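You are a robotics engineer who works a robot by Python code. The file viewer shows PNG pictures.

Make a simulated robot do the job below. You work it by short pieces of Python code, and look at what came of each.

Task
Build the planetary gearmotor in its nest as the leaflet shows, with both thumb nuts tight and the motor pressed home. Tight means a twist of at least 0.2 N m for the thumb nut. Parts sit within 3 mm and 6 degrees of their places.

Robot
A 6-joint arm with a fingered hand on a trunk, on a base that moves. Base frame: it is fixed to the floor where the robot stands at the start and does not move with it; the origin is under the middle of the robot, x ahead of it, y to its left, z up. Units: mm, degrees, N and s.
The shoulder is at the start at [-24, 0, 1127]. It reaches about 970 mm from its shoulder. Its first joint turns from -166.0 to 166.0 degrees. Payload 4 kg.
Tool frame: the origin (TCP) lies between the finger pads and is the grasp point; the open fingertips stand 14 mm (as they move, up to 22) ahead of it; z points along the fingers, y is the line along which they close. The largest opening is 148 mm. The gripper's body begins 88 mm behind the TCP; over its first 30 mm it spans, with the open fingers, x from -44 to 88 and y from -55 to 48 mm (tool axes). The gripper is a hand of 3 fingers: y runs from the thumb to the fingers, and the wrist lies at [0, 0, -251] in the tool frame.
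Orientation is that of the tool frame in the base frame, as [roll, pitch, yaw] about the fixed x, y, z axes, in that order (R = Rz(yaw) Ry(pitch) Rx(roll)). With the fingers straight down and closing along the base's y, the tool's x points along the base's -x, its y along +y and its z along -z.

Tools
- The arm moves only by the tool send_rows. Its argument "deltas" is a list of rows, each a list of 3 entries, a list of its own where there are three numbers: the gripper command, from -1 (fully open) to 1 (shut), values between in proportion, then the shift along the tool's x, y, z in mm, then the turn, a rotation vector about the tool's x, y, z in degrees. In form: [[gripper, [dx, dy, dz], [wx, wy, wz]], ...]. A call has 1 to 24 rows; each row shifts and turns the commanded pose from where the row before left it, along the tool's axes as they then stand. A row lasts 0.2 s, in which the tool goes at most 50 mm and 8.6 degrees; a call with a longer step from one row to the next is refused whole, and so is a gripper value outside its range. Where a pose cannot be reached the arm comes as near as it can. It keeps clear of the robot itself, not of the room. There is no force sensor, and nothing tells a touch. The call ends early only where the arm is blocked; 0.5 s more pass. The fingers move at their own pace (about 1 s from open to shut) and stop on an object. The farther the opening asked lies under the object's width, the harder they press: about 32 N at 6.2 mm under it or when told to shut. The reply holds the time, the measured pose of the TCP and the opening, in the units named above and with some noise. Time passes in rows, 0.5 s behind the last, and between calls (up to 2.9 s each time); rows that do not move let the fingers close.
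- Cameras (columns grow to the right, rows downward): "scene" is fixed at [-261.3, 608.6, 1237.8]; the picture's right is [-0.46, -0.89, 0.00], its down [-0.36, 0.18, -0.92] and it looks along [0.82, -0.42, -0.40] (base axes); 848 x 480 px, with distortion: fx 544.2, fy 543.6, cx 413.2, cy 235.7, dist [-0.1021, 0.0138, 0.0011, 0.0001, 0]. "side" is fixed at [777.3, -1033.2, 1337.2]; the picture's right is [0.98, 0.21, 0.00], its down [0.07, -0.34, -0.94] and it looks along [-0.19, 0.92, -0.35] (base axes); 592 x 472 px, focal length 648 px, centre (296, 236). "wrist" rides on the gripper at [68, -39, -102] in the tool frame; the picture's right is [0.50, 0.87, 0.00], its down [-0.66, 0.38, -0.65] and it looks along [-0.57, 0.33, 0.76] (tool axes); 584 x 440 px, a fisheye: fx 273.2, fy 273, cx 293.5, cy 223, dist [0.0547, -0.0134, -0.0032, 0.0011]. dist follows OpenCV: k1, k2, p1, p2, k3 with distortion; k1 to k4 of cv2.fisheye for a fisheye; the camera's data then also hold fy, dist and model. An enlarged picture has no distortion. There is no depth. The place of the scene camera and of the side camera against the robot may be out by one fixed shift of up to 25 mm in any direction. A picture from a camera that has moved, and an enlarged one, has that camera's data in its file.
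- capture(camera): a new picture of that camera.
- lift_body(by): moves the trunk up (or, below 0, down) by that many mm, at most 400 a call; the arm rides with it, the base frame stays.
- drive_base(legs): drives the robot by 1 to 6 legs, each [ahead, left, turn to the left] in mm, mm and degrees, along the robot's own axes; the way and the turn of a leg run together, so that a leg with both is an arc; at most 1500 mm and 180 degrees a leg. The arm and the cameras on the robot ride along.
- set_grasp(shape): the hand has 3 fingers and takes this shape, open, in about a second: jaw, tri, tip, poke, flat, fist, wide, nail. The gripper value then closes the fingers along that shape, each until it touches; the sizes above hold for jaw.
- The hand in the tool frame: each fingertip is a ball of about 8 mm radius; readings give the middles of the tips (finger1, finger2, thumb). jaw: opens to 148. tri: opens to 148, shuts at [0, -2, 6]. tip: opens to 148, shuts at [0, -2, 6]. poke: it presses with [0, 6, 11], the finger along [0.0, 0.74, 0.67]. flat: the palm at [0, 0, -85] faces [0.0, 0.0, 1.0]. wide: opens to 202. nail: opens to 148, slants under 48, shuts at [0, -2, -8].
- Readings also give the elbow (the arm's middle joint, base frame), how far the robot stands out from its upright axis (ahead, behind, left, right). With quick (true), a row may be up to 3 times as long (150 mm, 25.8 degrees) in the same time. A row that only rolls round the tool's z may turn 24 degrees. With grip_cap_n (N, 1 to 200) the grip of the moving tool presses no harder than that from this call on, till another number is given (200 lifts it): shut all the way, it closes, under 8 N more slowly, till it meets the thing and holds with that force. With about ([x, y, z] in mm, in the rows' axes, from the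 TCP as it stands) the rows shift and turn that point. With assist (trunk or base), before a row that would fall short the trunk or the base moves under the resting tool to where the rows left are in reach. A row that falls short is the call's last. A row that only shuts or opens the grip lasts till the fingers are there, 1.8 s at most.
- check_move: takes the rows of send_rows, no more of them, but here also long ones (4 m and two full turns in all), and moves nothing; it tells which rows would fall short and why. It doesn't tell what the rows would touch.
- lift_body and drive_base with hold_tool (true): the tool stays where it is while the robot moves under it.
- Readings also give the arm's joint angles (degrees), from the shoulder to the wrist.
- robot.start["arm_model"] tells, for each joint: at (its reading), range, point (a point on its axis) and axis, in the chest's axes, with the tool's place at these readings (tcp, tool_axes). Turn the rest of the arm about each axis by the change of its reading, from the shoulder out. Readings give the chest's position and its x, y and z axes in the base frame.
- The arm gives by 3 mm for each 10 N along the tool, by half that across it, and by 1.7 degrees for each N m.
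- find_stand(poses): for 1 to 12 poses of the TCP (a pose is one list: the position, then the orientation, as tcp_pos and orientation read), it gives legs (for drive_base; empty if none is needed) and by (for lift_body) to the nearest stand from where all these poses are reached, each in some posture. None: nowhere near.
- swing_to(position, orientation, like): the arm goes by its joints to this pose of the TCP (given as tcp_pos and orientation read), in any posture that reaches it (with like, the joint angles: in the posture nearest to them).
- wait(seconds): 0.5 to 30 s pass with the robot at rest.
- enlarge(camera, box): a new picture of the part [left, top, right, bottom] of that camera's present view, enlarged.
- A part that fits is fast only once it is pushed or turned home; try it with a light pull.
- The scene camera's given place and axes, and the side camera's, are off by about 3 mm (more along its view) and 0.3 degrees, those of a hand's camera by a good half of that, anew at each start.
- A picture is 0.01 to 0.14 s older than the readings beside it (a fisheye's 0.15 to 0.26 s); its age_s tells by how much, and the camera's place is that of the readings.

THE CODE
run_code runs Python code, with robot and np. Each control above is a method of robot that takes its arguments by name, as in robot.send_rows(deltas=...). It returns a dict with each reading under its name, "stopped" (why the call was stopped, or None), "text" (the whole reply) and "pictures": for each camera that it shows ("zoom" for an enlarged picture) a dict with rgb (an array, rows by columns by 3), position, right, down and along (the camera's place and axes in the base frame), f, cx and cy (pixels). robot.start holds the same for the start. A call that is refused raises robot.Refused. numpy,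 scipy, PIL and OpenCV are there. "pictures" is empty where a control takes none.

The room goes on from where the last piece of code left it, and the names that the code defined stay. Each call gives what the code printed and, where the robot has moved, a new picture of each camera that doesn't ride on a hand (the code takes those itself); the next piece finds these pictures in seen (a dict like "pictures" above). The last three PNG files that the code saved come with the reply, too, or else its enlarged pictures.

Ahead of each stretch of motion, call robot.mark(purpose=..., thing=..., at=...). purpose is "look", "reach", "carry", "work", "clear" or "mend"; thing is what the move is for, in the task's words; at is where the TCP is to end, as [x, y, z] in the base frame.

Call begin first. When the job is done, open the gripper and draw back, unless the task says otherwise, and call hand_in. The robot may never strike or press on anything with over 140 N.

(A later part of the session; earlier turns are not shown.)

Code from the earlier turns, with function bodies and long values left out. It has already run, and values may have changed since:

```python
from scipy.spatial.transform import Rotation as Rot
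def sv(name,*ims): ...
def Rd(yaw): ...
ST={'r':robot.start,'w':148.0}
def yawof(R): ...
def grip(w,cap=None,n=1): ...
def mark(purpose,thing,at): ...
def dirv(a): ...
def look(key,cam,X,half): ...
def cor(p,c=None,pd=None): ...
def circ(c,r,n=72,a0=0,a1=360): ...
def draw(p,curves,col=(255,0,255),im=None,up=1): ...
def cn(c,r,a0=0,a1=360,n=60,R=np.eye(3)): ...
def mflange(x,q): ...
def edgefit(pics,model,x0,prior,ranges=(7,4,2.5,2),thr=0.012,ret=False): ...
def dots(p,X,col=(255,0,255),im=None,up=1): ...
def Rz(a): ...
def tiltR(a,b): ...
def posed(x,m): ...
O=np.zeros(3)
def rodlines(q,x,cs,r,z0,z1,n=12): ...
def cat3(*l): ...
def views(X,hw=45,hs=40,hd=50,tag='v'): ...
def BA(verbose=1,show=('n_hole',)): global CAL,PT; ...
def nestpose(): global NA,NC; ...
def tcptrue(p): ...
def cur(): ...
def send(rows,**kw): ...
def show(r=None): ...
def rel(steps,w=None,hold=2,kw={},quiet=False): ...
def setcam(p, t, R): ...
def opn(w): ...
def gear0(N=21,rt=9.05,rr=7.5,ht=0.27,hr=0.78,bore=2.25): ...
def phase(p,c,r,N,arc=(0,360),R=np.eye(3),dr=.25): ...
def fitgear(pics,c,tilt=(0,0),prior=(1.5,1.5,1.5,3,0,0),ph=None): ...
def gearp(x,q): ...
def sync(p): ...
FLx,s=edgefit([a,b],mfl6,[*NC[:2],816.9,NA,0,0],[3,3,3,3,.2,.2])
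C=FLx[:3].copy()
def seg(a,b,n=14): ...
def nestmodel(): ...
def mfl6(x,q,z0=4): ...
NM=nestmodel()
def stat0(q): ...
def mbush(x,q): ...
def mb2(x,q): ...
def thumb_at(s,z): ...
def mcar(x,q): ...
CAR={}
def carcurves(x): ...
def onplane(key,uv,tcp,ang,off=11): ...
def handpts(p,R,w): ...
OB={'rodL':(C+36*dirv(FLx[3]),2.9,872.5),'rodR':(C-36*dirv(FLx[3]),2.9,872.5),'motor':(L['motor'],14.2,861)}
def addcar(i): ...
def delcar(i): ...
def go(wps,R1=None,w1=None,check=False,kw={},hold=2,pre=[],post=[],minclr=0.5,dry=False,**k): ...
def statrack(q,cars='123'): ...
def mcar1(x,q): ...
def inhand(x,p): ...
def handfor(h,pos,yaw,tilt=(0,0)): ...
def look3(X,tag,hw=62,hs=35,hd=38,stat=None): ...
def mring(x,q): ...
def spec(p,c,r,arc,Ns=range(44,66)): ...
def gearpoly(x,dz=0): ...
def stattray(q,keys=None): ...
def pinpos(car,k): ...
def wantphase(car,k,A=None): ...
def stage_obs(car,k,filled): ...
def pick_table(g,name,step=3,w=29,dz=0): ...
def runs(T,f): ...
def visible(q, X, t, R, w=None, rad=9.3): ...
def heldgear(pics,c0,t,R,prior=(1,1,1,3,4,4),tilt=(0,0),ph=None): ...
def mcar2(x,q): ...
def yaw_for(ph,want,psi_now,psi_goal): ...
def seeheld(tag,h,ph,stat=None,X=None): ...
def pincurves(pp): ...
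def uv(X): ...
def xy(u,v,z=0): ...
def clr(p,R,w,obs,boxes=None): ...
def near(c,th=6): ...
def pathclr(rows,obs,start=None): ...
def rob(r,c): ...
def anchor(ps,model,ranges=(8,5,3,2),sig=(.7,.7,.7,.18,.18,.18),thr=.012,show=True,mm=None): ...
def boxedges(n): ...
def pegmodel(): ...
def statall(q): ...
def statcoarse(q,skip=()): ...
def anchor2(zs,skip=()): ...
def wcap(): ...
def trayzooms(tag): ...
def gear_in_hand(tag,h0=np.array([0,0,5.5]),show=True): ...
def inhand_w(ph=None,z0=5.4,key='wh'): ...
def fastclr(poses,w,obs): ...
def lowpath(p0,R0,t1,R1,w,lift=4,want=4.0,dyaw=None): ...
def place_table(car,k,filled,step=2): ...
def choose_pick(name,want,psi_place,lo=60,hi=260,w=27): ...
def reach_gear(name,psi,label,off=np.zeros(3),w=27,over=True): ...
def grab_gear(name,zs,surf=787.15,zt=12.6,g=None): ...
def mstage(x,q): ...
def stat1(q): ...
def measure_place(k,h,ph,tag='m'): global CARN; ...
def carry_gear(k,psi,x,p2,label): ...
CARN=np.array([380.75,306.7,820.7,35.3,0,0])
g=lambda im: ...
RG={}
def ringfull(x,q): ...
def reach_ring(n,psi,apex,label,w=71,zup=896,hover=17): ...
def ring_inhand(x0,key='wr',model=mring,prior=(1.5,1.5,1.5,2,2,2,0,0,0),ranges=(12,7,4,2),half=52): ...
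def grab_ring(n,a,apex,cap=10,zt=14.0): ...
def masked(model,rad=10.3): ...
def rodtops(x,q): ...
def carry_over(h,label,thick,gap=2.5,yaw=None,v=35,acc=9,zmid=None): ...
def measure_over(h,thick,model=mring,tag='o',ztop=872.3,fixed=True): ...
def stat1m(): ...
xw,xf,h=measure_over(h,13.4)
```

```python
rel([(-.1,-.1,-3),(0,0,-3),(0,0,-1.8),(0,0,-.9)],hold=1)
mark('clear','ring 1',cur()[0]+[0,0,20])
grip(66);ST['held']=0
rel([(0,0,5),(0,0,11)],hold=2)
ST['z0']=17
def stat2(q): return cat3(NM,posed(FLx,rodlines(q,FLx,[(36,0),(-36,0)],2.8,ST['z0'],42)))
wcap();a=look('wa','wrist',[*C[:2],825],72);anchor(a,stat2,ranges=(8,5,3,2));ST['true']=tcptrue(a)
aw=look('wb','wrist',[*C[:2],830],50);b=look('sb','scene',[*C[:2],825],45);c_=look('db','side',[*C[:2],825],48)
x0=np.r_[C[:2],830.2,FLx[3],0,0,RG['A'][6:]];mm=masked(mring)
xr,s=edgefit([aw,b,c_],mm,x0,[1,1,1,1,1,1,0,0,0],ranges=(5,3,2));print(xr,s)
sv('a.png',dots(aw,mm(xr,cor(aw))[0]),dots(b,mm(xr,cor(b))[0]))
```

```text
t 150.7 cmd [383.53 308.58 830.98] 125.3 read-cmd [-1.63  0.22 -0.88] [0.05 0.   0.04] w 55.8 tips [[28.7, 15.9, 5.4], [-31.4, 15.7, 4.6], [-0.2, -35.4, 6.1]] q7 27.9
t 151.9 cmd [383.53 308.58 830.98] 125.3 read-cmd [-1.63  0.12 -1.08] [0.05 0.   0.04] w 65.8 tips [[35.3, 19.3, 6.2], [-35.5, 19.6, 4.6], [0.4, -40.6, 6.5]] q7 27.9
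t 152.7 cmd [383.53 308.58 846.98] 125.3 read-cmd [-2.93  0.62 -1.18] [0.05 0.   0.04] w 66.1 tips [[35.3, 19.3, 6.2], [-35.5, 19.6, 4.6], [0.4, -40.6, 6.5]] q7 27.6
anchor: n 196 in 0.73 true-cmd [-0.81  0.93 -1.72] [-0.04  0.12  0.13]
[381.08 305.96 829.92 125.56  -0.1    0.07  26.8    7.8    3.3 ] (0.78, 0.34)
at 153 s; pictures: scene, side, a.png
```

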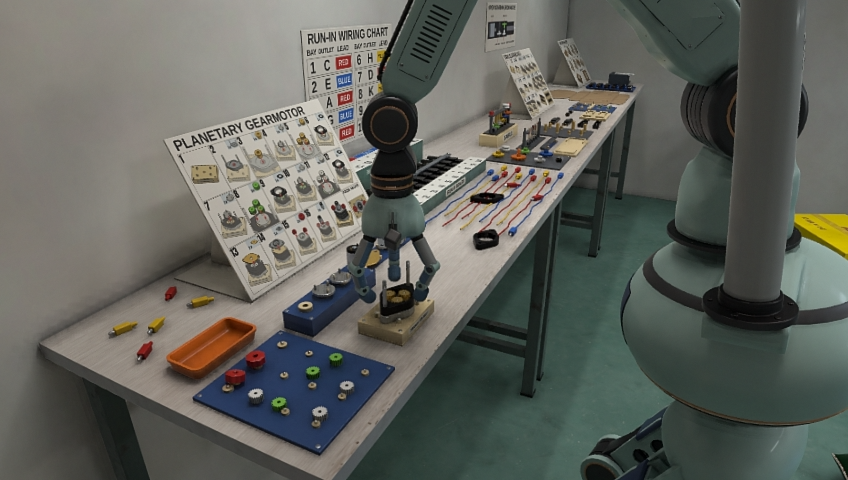

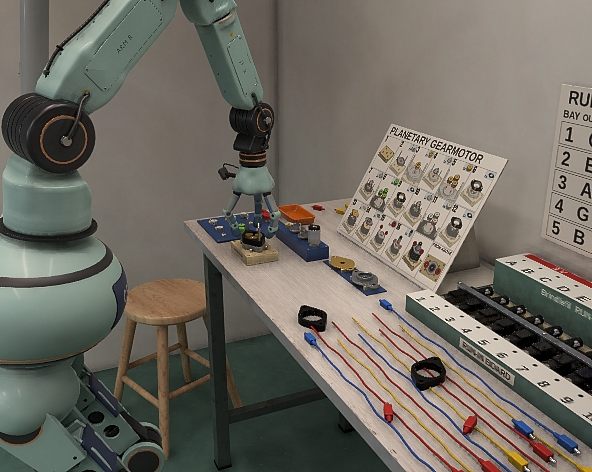

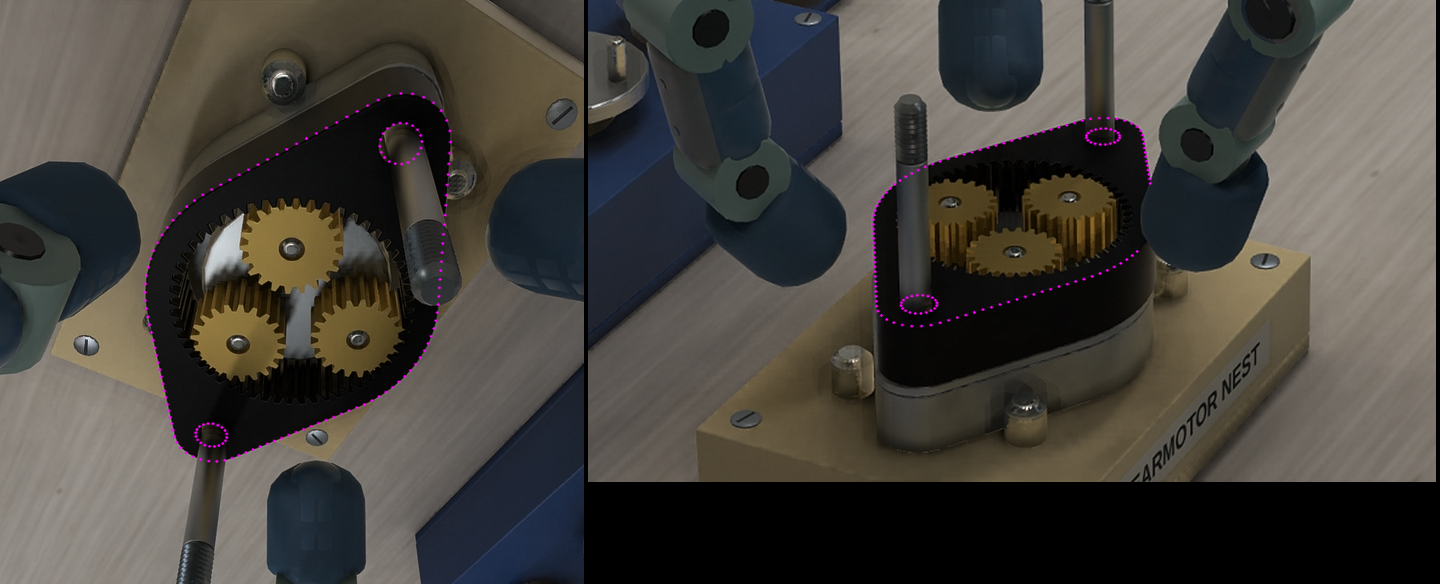

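```python
R1x=xr.copy()
OB['flange']=(C.copy(),27,830.2)
def reach_car(i,psi,label,w=50,zup=896,hover=20):
    c=CAR[i];p,R=cur();tg=c[:3]+[0,0,3.8];mark('reach',label,tg)
    print('grip clearance',{k:round(v,1) for k,v in clr(tg,Rd(psi),w,{n:v for n,v in OB.items() if n!='car'+i},['rack']).items() if v<8})
    go([np.r_[p[:2],zup],np.r_[tg[:2],zup-4],tg+[0,0,hover]],Rd(psi),w,rad=[16,30],rs=(zup-p[2]-5,15),ws=(zup-p[2]-5,15),vslow=((0,50),(12,10)),check=True,minclr=1)
    wcap();a=look('wr','wrist',c[:3],45);return a
a=reach_car('2',161,'carrier 2')
ST['true']=tcptrue(a)
a2=look('wr2','wrist',CAR['3'][:3],50)
mm=masked(lambda x,q:statrack(q,'23'));anchor([a,a2],lambda q:statrack(q,'23'),ranges=(12,7,4,2))
xc,s=edgefit([a],masked(mcar),CAR['2'],[1,1,.3,2,0,0,0,0],ranges=(5,3,2));print(xc,s)
b0=look('s1st','scene',[*C[:2],835],45);c0=look('d1st','side',[*C[:2],835],48)
sv('a.png',dots(a,mcar(xc,cor(a))[0]),dots(a2,statrack(cor(a2),'23')[0]))
mrod=lambda x,q:posed(x,rodlines(q,x,[(36,0),(-36,0)],2.8,17,42))
xf,s=edgefit([b0,c0],mrod,FLx,[1,1,0,1,0,0],ranges=(4,3,2));print('rods',xf,s,FLx)
xr,s=edgefit([b0,c0],mring,R1x,[1,1,.5,1,0,0,0,0,0],ranges=(4,3,2));print('ring',xr,s)
sv('b.png',dots(b0,mrod(xf,cor(b0))[0]),dots(c0,mrod(xf,cor(c0))[0]))
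```

```text
grip clearance {'rack': np.float64(-0.1)}
clearance {}
12 rows; t 155.2 cmd [463.73 396.45 845.53] 161.0 read-cmd [-1.43 -0.75 -0.83] [-0.41  0.04 -0.  ] w 48.2 tips [[28.1, 17.1, 6.6], [-29.3, 16.8, 6.5], [-0.5, -33.2, 6.2]] q7 -12.8
anchor: n 362 in 0.74 true-cmd [-0.63 -0.85 -1.07] [-0.37  0.03  0.03]
[463.47 396.4  822.07  71.1    0.     0.    18.25   9.31] (0.73, 0.42)
rods [380.7  306.66 816.82 125.56  -0.23  -0.05] (0.98, 0.3) [381.25 306.73 816.82 125.89  -0.23  -0.05]
ring [380.8  305.97 829.94 125.41  -0.1    0.07  26.8    7.8    3.3 ] (0.87, 0.25)
at 155 s; pictures: scene, side, a.png, b.png
```

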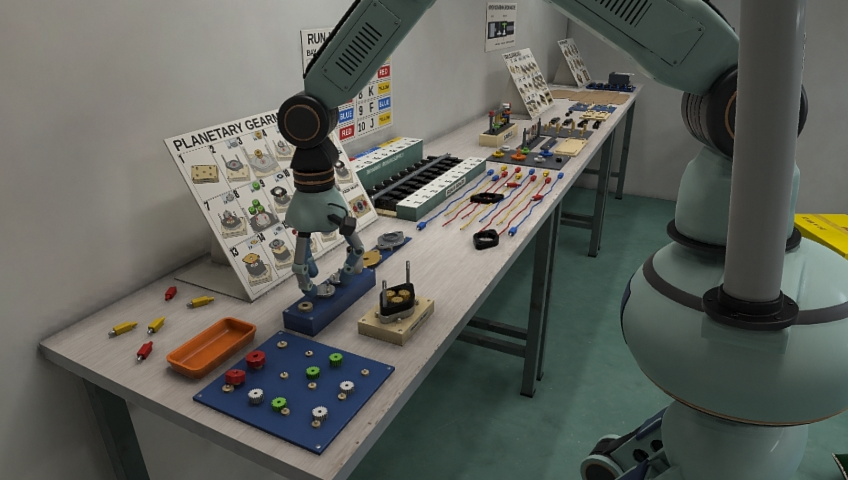

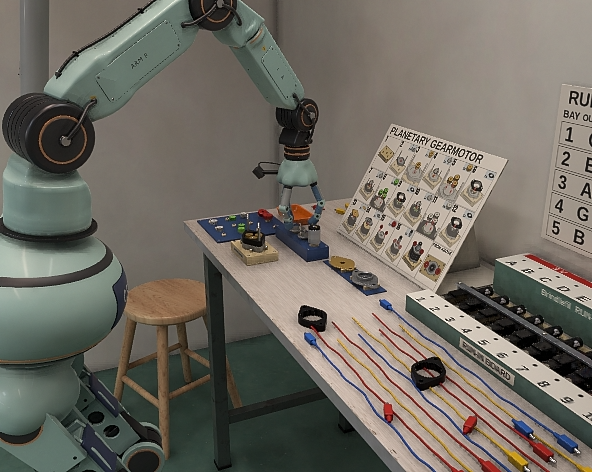

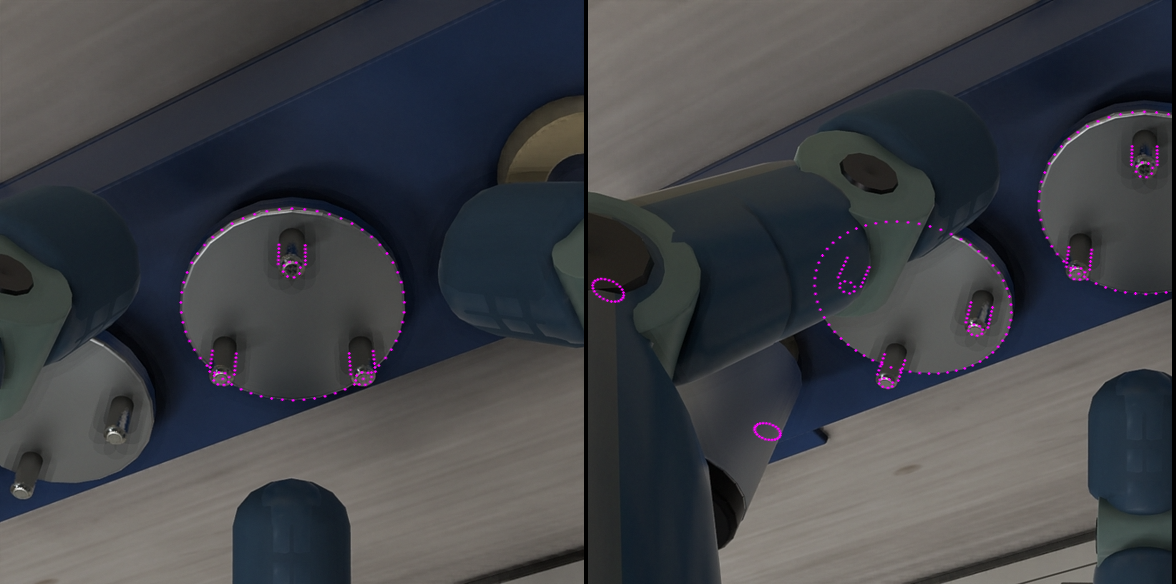

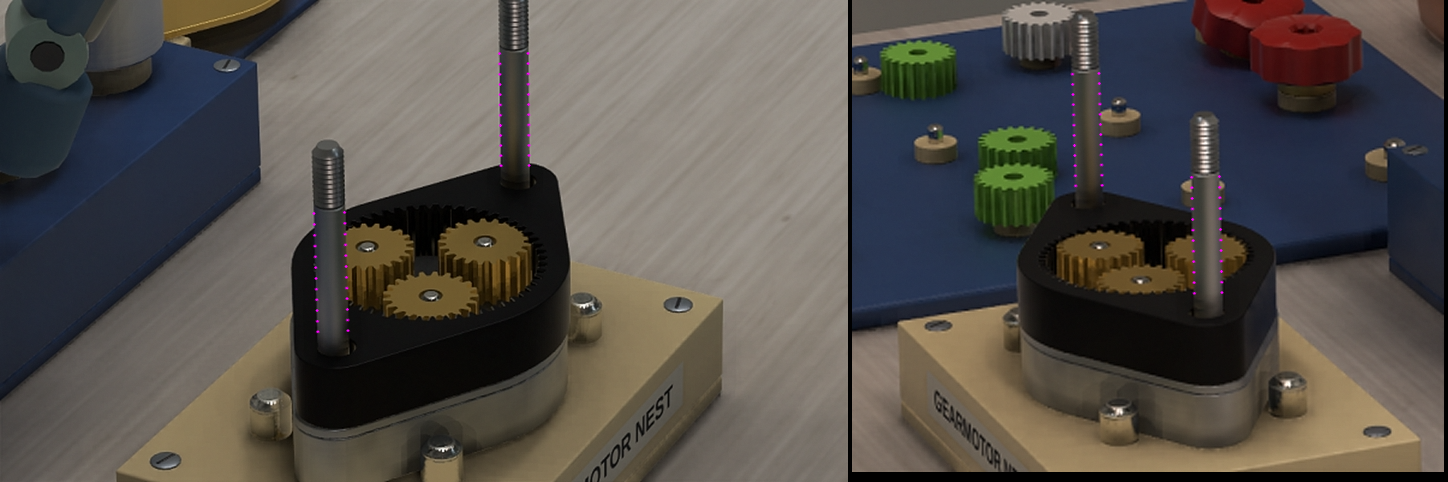

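```python
def car_inhand(x0,key='wr'):
    wcap();a=look(key,'wrist',x0[:3]+[0,0,3],30);ST['true']=tcptrue(a);mm=masked(mcar,rad=10.0)
    x,s=edgefit([a],mm,x0,[1.5,1.5,1.5,3,2,2,0,0],ranges=(14,8,4,2));h=inhand(x,a)
    print('in hand',h[0],'tilt',x[4:6],'pose',x[:4],s);return a,x,h,mm
def grab_car(i,xc,a,cap=8):
    sync(a);p,R=cur();d=np.r_[xc[:2],825.7]-p
    rel([(d[0],d[1],d[2]*.3),(0,0,d[2]*.42),(0,0,d[2]*.28)],hold=0)
    grip(0,cap=cap);ST['held']=34;delcar(i)
    rel([(0,0,0),(0,0,1.5),(0,0,2.5),(0,0,4),(0,0,5),(0,0,4)],hold=2)
    x0=xc.copy();x0[2]=821.8+17
    return car_inhand(x0)
a,x,h,mm=grab_car('2',xc,a)
b=look('sp','scene',x[:3]-[0,0,4],32);c_=look('dp','side',x[:3]-[0,0,4],32)
sv('a.png',dots(a,mm(x,cor(a))[0]),dots(b,mcar(x,cor(b))[0]))
sv('b.png',dots(c_,mcar(x,cor(c_))[0]))
```

```text
t 156.3 cmd [463.47 396.4  825.7 ] 161.0 read-cmd [-0.67  0.6   1.4 ] [ 0.21  0.12 -0.03] w 48.0 tips [[26.1, 14.9, 5.4], [-29.3, 16.8, 6.5], [-0.5, -33.2, 6.2]] q7 -12.9
t 157.4 cmd [463.47 396.4  825.7 ] 161.0 read-cmd [-0.97  1.6   0.3 ] [ 0.08  0.06 -0.03] w 31.7 tips [[19.9, 11.8, 6.2], [-22.0, 13.2, 6.1], [0.2, -22.7, 5.6]] q7 -12.7
t 159.1 cmd [463.47 396.4  842.7 ] 161.0 read-cmd [-0.97  0.4   1.5 ] [ 0.18  0.03 -0.03] w 32.6 tips [[19.8, 10.6, 4.3], [-22.0, 13.2, 6.1], [0.2, -22.7, 5.6]] q7 -12.9
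in hand [-0.08  0.52  3.47] tilt [-0.05 -4.04] pose [463.61 396.71 840.46  72.32] (0.6, 0.58)
at 159 s; pictures: scene, side, a.png, b.png
```

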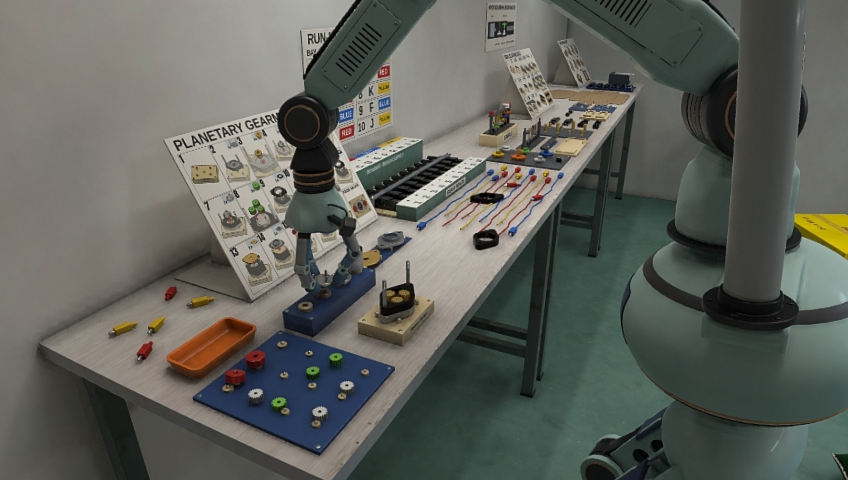

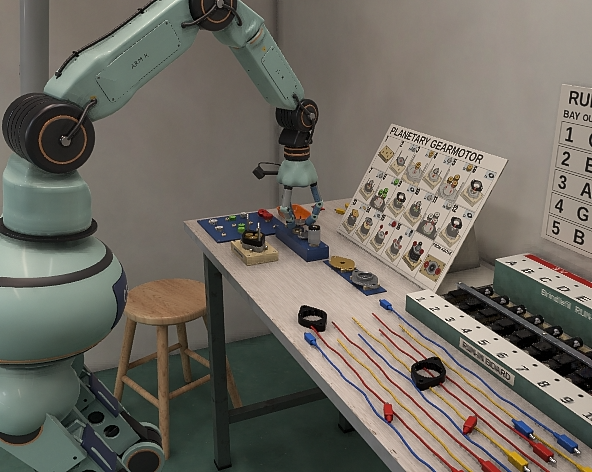

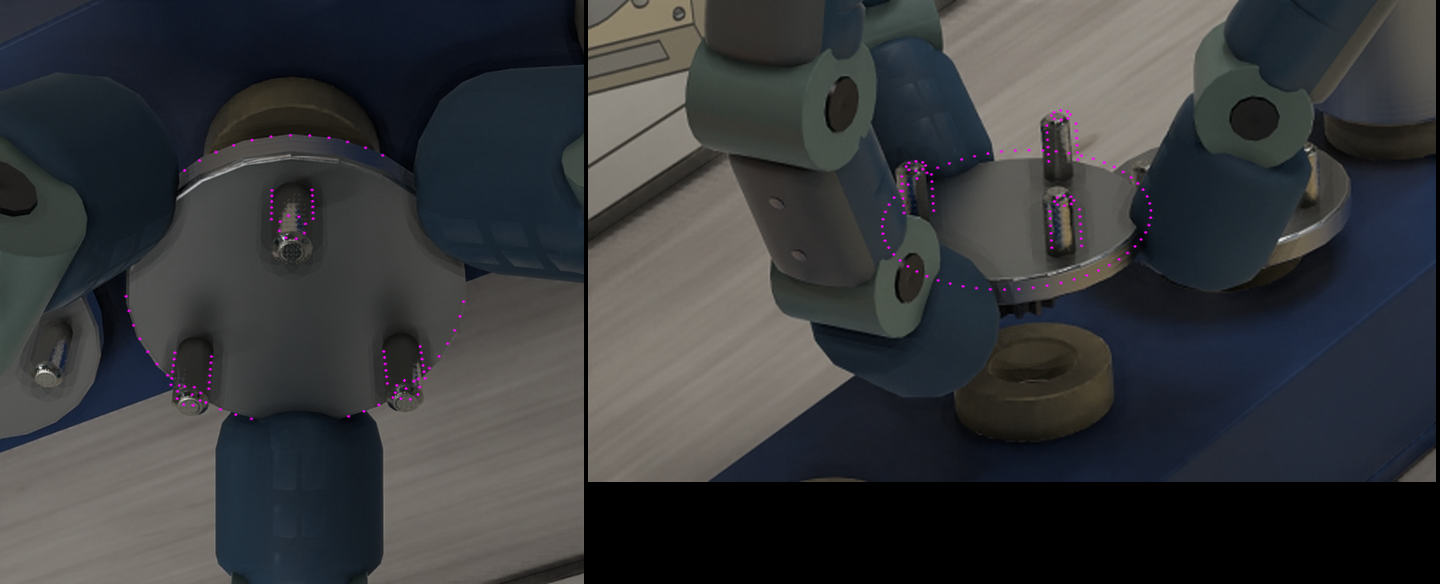

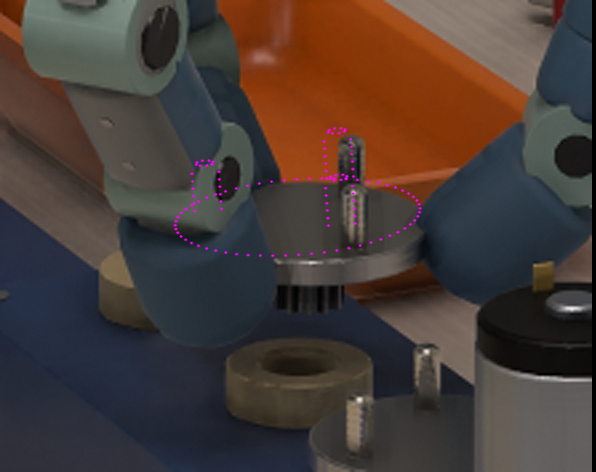

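```python
def mcarb(x,q,R=18.1,h=9.25):
    ps=[13.2*dirv(120*k) for k in range(3)]
    az=np.degrees(np.arctan2(*(q['position']-x[:3])[1::-1]))-x[3]
    return posed(x,cat3(cn(O,R,az+70,az+290,n=44),cn([0,0,-.15],R,az-70,az+70,n=24),cn([0,0,-3.9],R,az-55,az+55,n=22),rodlines(q,x,ps,2.0,1.5,h-1.5,6),*[cn(p+[0,0,h],1.3,n=10) for p in ps]))
def car_fit(pics,x0,prior=(1.5,1.5,1.5,3,3,3),ranges=(10,6,3,2)):
    best=None;w=pics[0]
    for dx in(0,1.2,-1.2):
        d=x0[:3]-w['position'];d[2]=0;d/=np.linalg.norm(d);xs=np.r_[x0[:3]+dx*d,x0[3:6]]
        mm=masked(mcarb,rad=10.0);x,s=edgefit(pics,mm,xs,prior,ranges=ranges)
        if best is None or s[0]>best[1][0]: best=(x,s,mm)
    return best
t,R=ST['true']
x,s,mm=car_fit([a],np.r_[t[:2]+[.5,0],t[2]-3.2,71,0,0]);h=inhand(x,a);print(x,s,h[0])
xf,s,mm2=car_fit([b,c_],x,prior=(1,1,1,2,2,2),ranges=(8,4,2));print(xf,s)
sun=lambda x,L:[posed(x,cn([0,0,-L],5.6,n=40))[0]]
sv('a.png',dots(a,mm(x,cor(a))[0]),draw(c_,sun(xf,13),(0,255,0),im=dots(c_,mm2(xf,cor(c_))[0])))
```

```text
[464.49 396.86 841.05  72.25  -0.4    1.26] (0.76, 0.4) [-0.86  0.94  2.88]
[465.14 396.95 839.93  72.22  -0.22   0.87] (0.77, 0.34)
at 159 s; pictures: a.png
```

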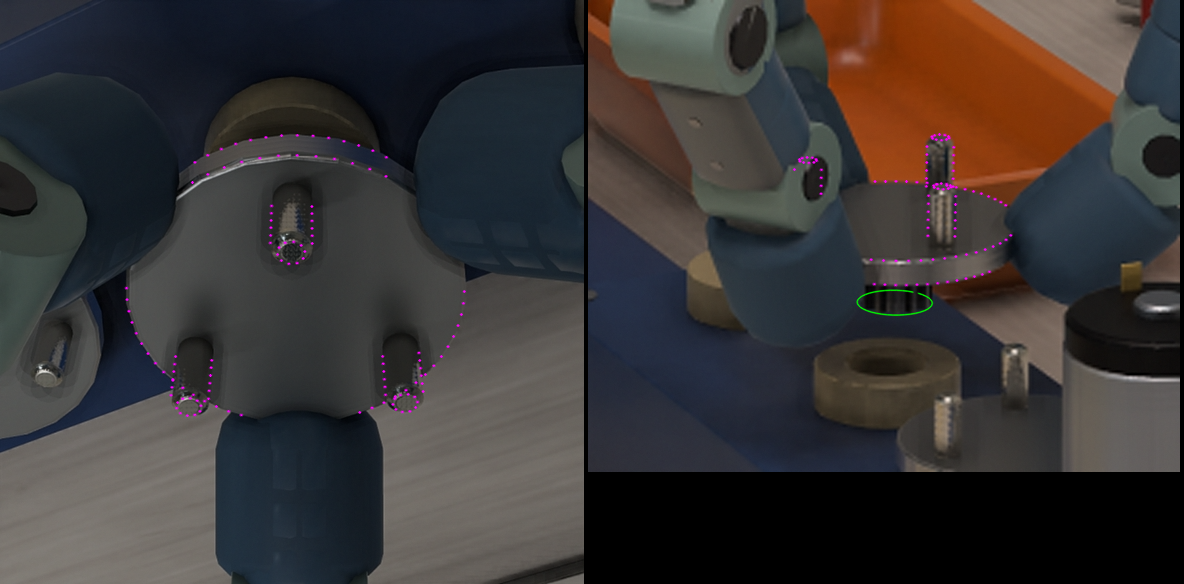

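```python
def planets_fit(pics,car,prior=(.6,.6,.2,3,0,0),ranges=(8,5,3,2),hide=None):
    def mod(x,q):
        return cat3(*[cn(pinpos(x,k)+[0,0,8.9],2.27,n=24) for k in range(3)],*[cn(pinpos(x,k)+[0,0,9.25],1.3,n=10) for k in range(3)])
    mm=masked(mod);x,s=edgefit(pics,mm,car[:6],prior,ranges=ranges);return x,s,mm
# planets' centre from the still pictures taken while the hand was away
xs,s,mm_=planets_fit([b0,c0],CARN,ranges=(4,3,2));print('stage (fixed)',xs,s,CARN)
ST['true']=tcptrue(aw);xs2,s,_=planets_fit([aw],CARN);print('stage (wrist)',xs2,s)
SUNC=(xs[:2]+xs2[:2])/2
def carry_car(x,h,label,ztop,yaw=36):
    p,R=cur();t1,R1=handfor(h,np.r_[SUNC,ztop+13+2.2],yaw);mark('carry',label,t1-[0,0,6])
    wps,kw,c=lowpath(p,R,t1,R1,34,lift=5)
    go(wps,R1,v=22,acc=5,minclr=1,check=True,**kw)
carry_car(x,h,'carrier 2',830.0)
def measure_car(h,ztop,tag='c'):
    wcap();a=look('wa'+tag,'wrist',[*C[:2],ztop],75);anchor(a,stat2,ranges=(10,6,3,2));ST['true']=t,R=tcptrue(a)
    Rp=R@h[1];x0=np.r_[t+R@h[0],yawof(Rp),0,0];x0[4:6]=np.degrees(Rot.from_matrix(Rp@Rz(-x0[3])).as_rotvec())[:2]
    aw=look('wb'+tag,'wrist',x0[:3],34);b=look('sb'+tag,'scene',x0[:3]-[0,0,8],34);c_=look('db'+tag,'side',x0[:3]-[0,0,8],34)
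    xw,s,mm=car_fit([aw],x0,prior=(1,1,1,2,2,2),ranges=(7,4,2));print('wrist',xw,s,'in hand',inhand(xw,aw)[0])
    xf,s,mm2=car_fit([b,c_],xw,prior=(1,1,1,1,1.5,1.5),ranges=(6,4,2));print('fixed',xf,s)
    for xx in(xw,xf): print('sun bottom - gap',xx[:3]-13*tiltR(xx[4],xx[5])[:,2]-np.r_[SUNC,ztop])
    cv=sun(xf,13)+[circ(np.r_[SUNC,ztop],5.6)]
    sv('a.png',dots(aw,mm(xw,cor(aw))[0]),draw(b,cv,(0,255,0),im=dots(b,mm2(xf,cor(b))[0]))[:,100:760])
    sv('b.png',dots(a,stat2(cor(a))[0]),draw(c_,cv,(0,255,0),im=dots(c_,mm2(xf,cor(c_))[0])))
    return xw,xf,inhand(xw,aw)
xw,xf,h=measure_car(h,830.0)
```

```text
stage (fixed) [381.42 306.32 820.85  37.18   0.     0.  ] (0.7, 0.44) [380.99 306.94 821.18  36.37   0.     0.  ]
stage (wrist) [381.76 306.42 821.09  37.5    0.     0.  ] (0.84, 0.27)
low path: clearance 3.6 length 138 from 47
clearance {'rodL': 4.5, 'rodR': 3.6, 'flange': 3.0}
14 rows; t 162.0 cmd [380.27 306.57 848.05] 124.8 read-cmd [-1.07  2.03  0.55] [0.16 0.1  0.14] w 32.4 tips [[19.8, 10.6, 4.3], [-22.1, 11.5, 6.2], [0.2, -22.7, 5.6]] q7 31.9
anchor: n 175 in 0.77 true-cmd [-0.29  1.56  0.22] [-0.06  0.1   0.32]
wrist [380.93 307.93 845.92  35.99   0.19   0.83] (0.73, 0.45) in hand [-0.67  0.64  2.37]
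fixed [381.19 307.76 844.94  34.59   0.36  -0.64] (0.55, 0.66)
sun bottom - gap [-0.85  1.6   2.92]
sun bottom - gap [-0.26  1.47  1.94]
at 162 s; pictures: scene, side, a.png, b.png
```

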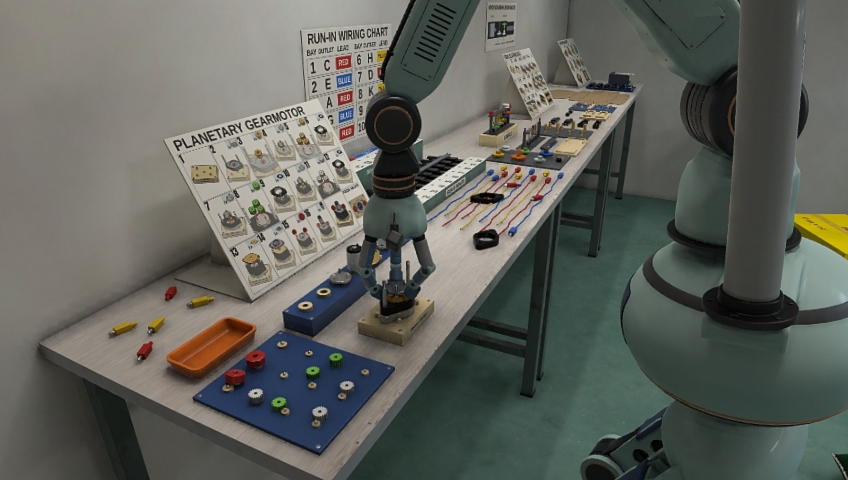

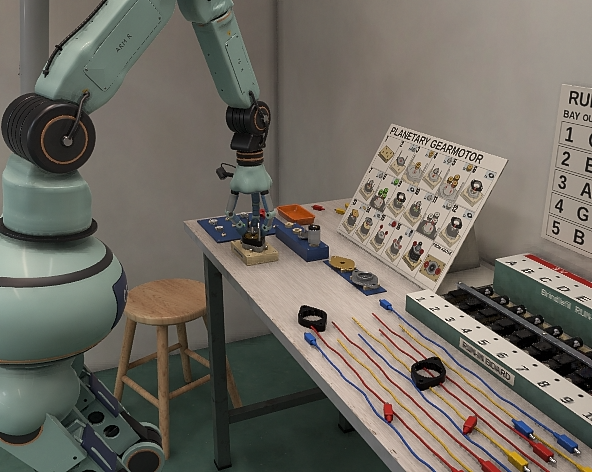

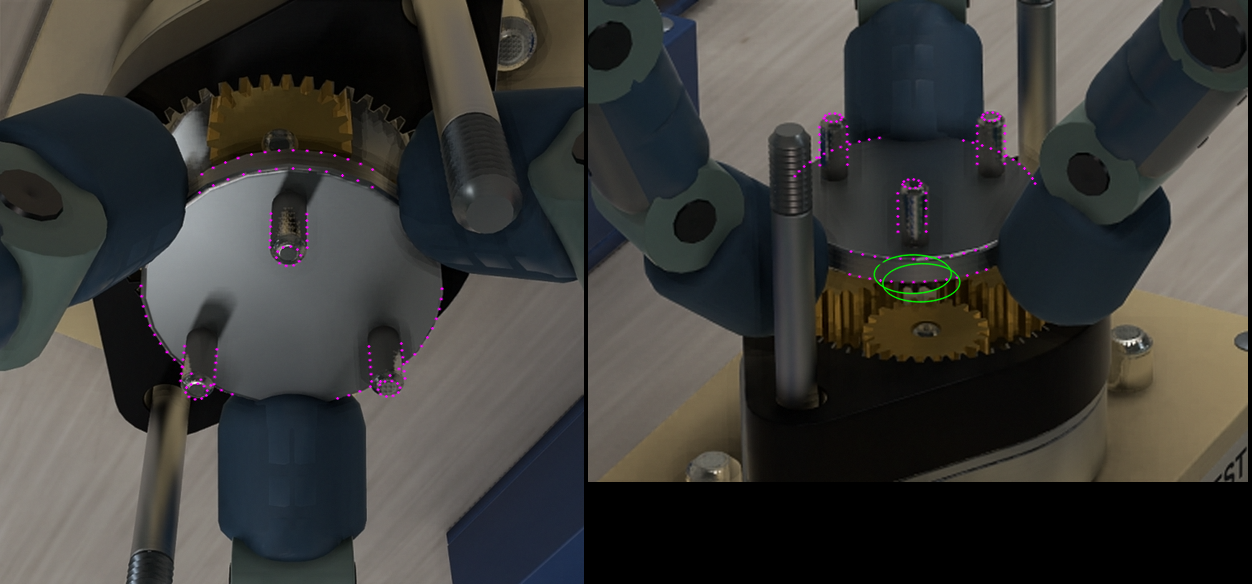

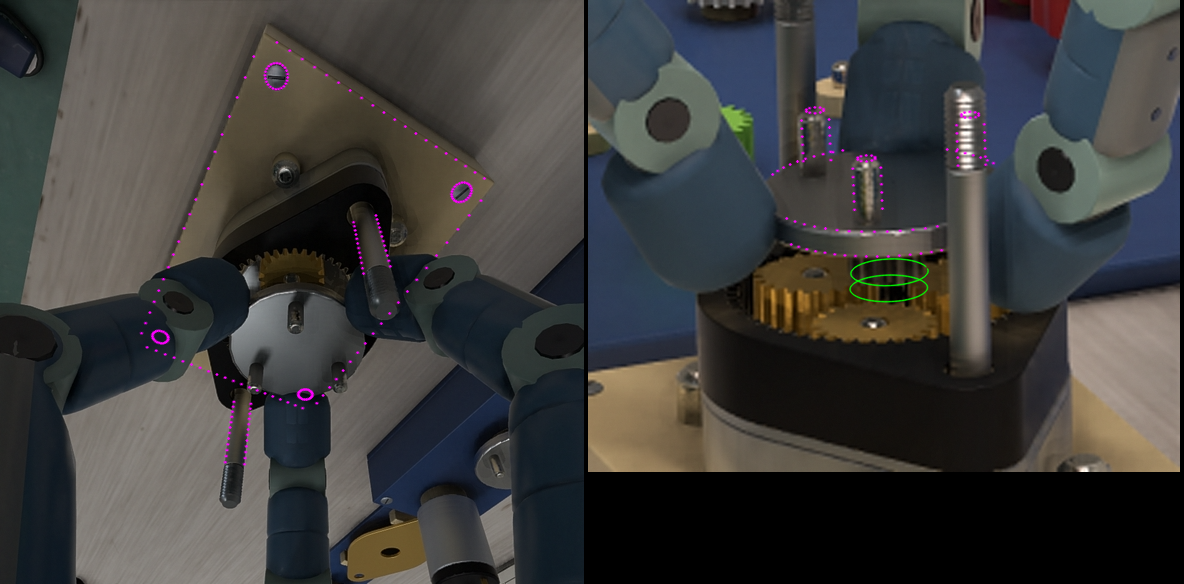

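```python
rel([(.5,-1.5,-.6),(0,0,-.9)])
xw,xf,h=measure_car(h,830.0)
```

```text
t 162.9 cmd [380.77 305.07 846.55] 124.8 read-cmd [-0.47  1.73 -0.75] [0.16 0.1  0.14] w 32.4 tips [[19.8, 10.6, 4.3], [-22.2, 13.1, 6.5], [0.2, -22.7, 5.6]] q7 31.8
anchor: n 176 in 0.74 true-cmd [ 0.26  1.42 -0.25] [-0.08  0.08  0.28]
wrist [382.1  306.23 843.66  35.82   0.14   0.27] (0.7, 0.42) in hand [-0.78  0.7   2.67]
fixed [382.24 305.97 843.03  34.85  -0.03  -0.69] (0.67, 0.49)
sun bottom - gap [ 0.45 -0.11  0.66]
sun bottom - gap [ 0.81 -0.4   0.03]
at 163 s; pictures: scene, side, a.png, b.png
```

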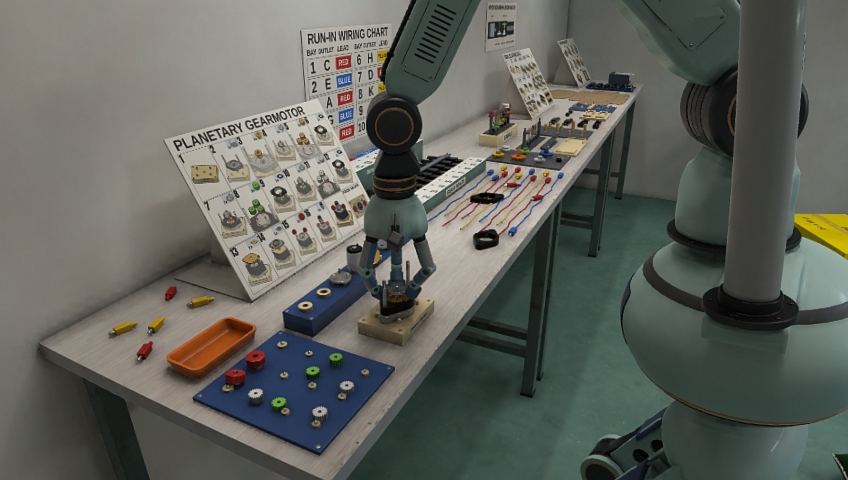

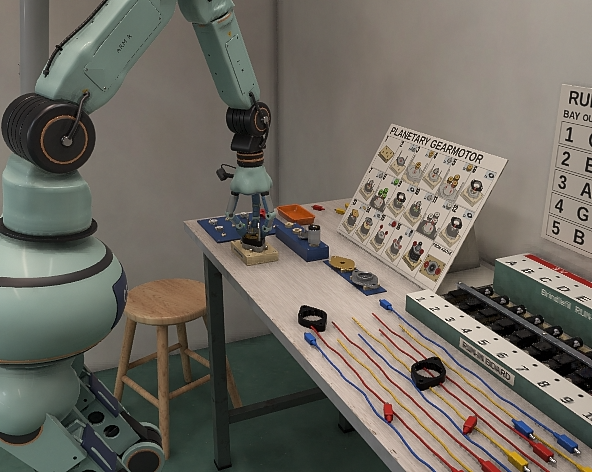

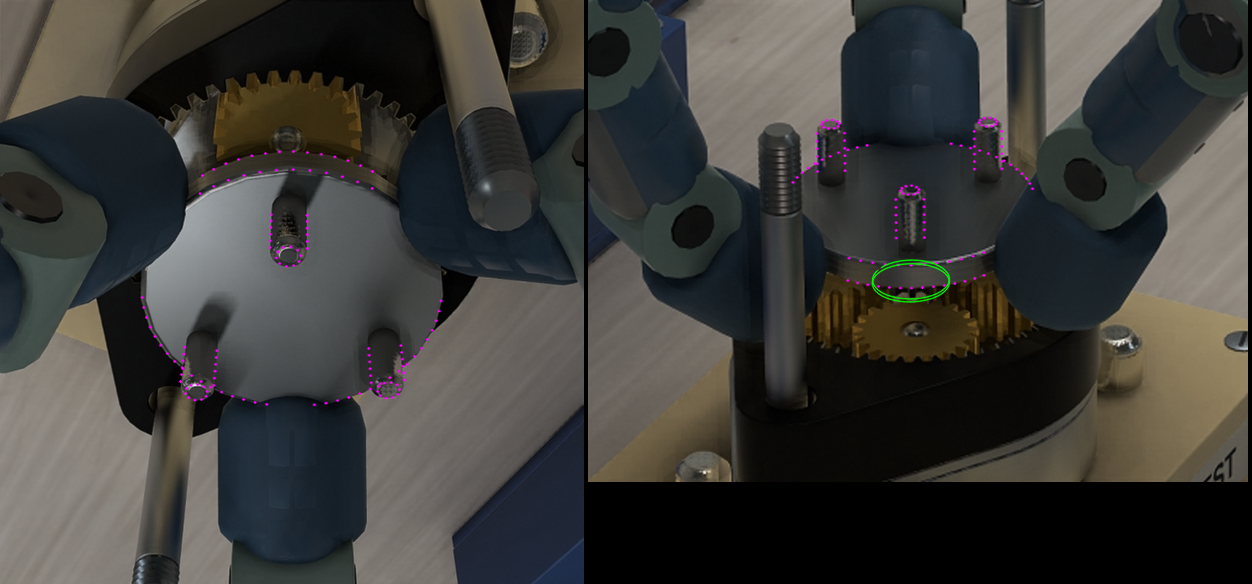

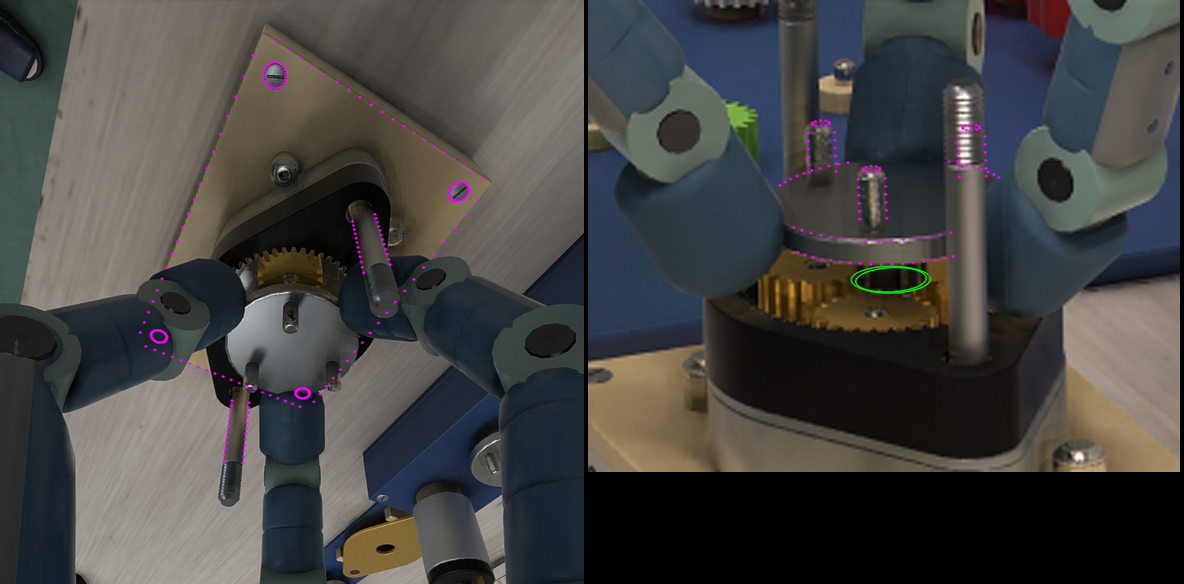

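```python
rel([(-.65,.2,-.5),(0,0,-1.5),(0,0,-1.6)])
xw,xf,h=measure_car(h,830.0)
```

```text
t 164.2 cmd [380.12 305.27 842.95] 124.8 read-cmd [-2.02  1.43  0.55] [0.16 0.1  0.14] w 32.8 tips [[20.1, 12.0, 5.6], [-22.2, 13.1, 6.5], [-0.8, -22.7, 4.9]] q7 32.1
anchor: n 176 in 0.8 true-cmd [-0.14  1.12  1.15] [-0.06 -0.02  0.29]
wrist [381.37 306.27 841.85  35.83   0.4    1.15] (0.66, 0.56) in hand [-0.85  1.05  2.28]
fixed [381.43 305.85 841.05  36.09   0.09  -0.28] (0.66, 0.52)
sun bottom - gap [-0.48 -0.01 -1.15]
sun bottom - gap [-0.1  -0.5  -1.95]
at 164 s; pictures: scene, side, a.png, b.png
```

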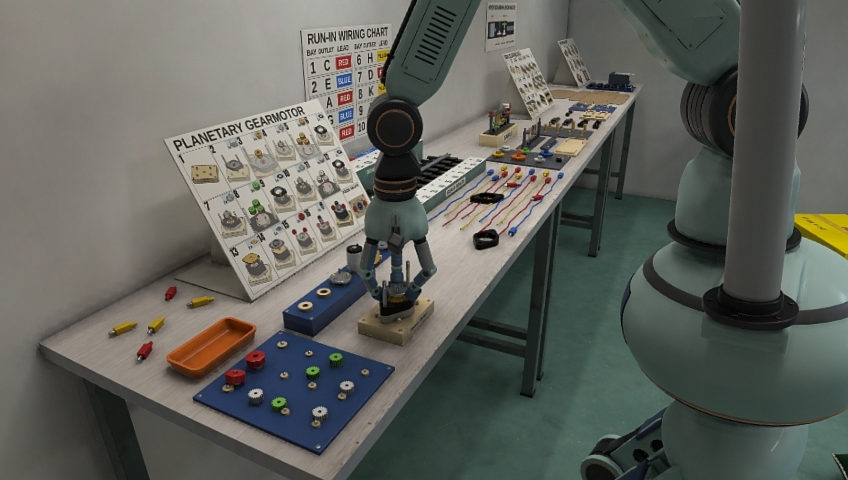

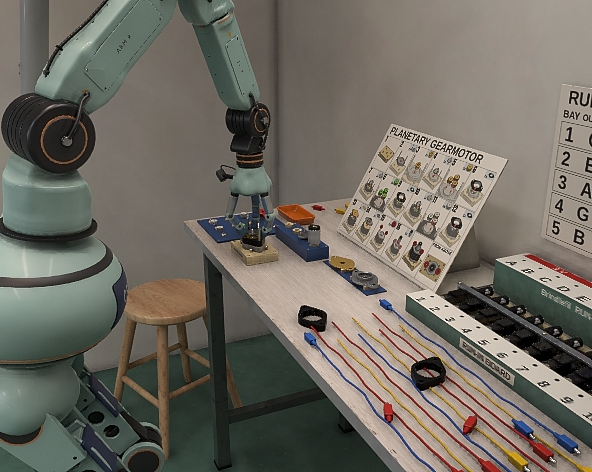

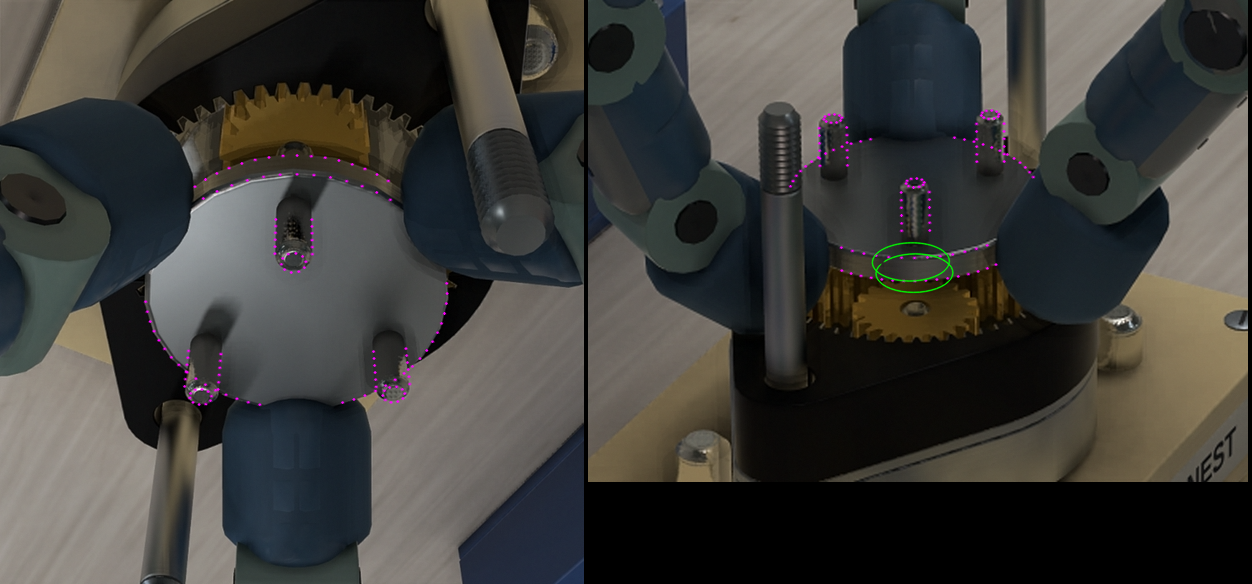

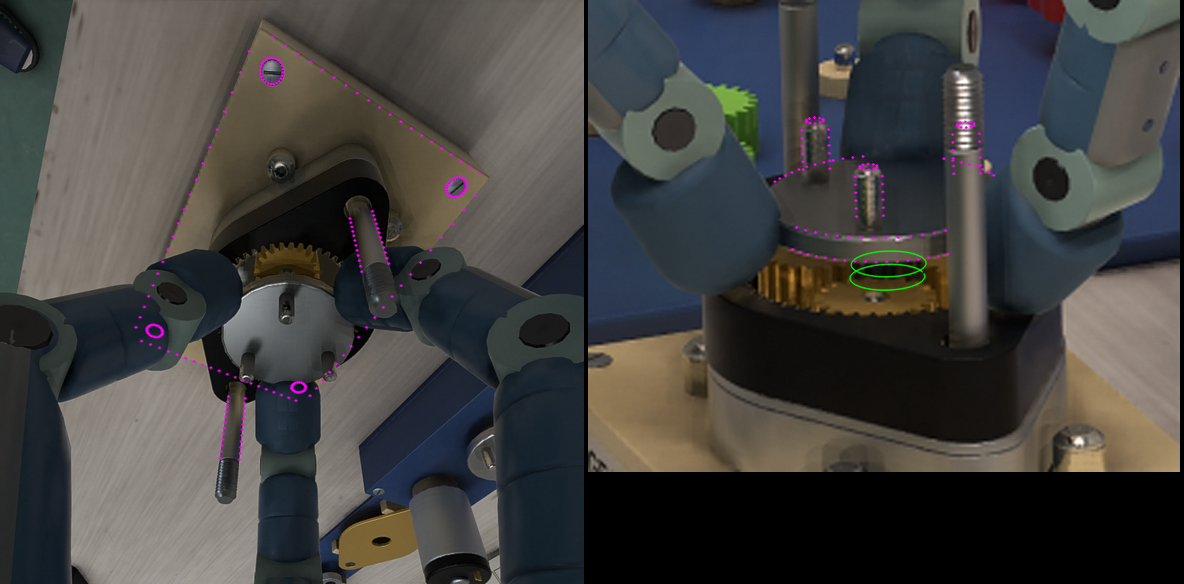

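```python
mark('clear','carrier 2',cur()[0]+[0,0,12])
rel([(0.1,0.1,.5)],hold=0)
grip(45);ST['held']=0
rel([(0,0,3),(0,0,7)],hold=2)
def seat_car(ztop,yaw=36,tag='k'):
    wcap();a=look('wa'+tag,'wrist',[*C[:2],ztop],75);anchor(a,stat2,ranges=(10,6,3,2));ST['true']=tcptrue(a)
    x0=np.r_[SUNC,ztop+4.2,yaw,0,0]
    aw=look('wb'+tag,'wrist',x0[:3],36);b=look('sb'+tag,'scene',x0[:3],36);c_=look('db'+tag,'side',x0[:3],36)
    xw,s,mm=car_fit([aw],x0,prior=(1,1,1,6,2,2),ranges=(12,7,4,2));print('wrist',xw,s)
    xf,s,mm2=car_fit([b,c_],xw,prior=(1,1,1,2,1.5,1.5),ranges=(6,4,2));print('fixed',xf,s)
    sv('a.png',dots(aw,mm(xw,cor(aw))[0]),dots(b,mm2(xf,cor(b))[0])[:,100:760]);sv('b.png',c_['rgb'])
    return xw,xf
xw,xf=seat_car(830)
```

```text
t 164.6 cmd [380.22 305.37 843.45] 124.8 read-cmd [-2.12  1.33  0.05] [0.16 0.1  0.14] w 32.8 tips [[20.5, 11.1, 4.2], [-22.2, 13.1, 6.5], [-0.8, -22.7, 4.9]] q7 32.1
t 165.9 cmd [380.22 305.37 843.45] 124.8 read-cmd [-2.12  1.03 -0.05] [0.3  0.08 0.15] w 48.4 tips [[26.8, 14.2, 5.2], [-30.4, 18.3, 6.3], [-0.1, -29.9, 6.2]] q7 31.9
t 167.1 cmd [380.22 305.37 853.45] 124.8 read-cmd [-1.12  1.83  0.35] [0.16 0.1  0.14] w 45.1 tips [[27.1, 16.4, 5.8], [-26.7, 14.9, 6.6], [-0.1, -29.9, 6.2]] q7 31.6
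anchor: n 177 in 0.77 true-cmd [ 0.08  0.68 -0.59] [-0.04  0.14  0.29]
wrist [381.07 305.43 833.65  36.78  -0.92   0.49] (0.62, 0.52)
fixed [380.32 305.17 833.96  38.71  -0.28  -0.06] (0.71, 0.43)
at 167 s; pictures: scene, side, a.png, b.png
```

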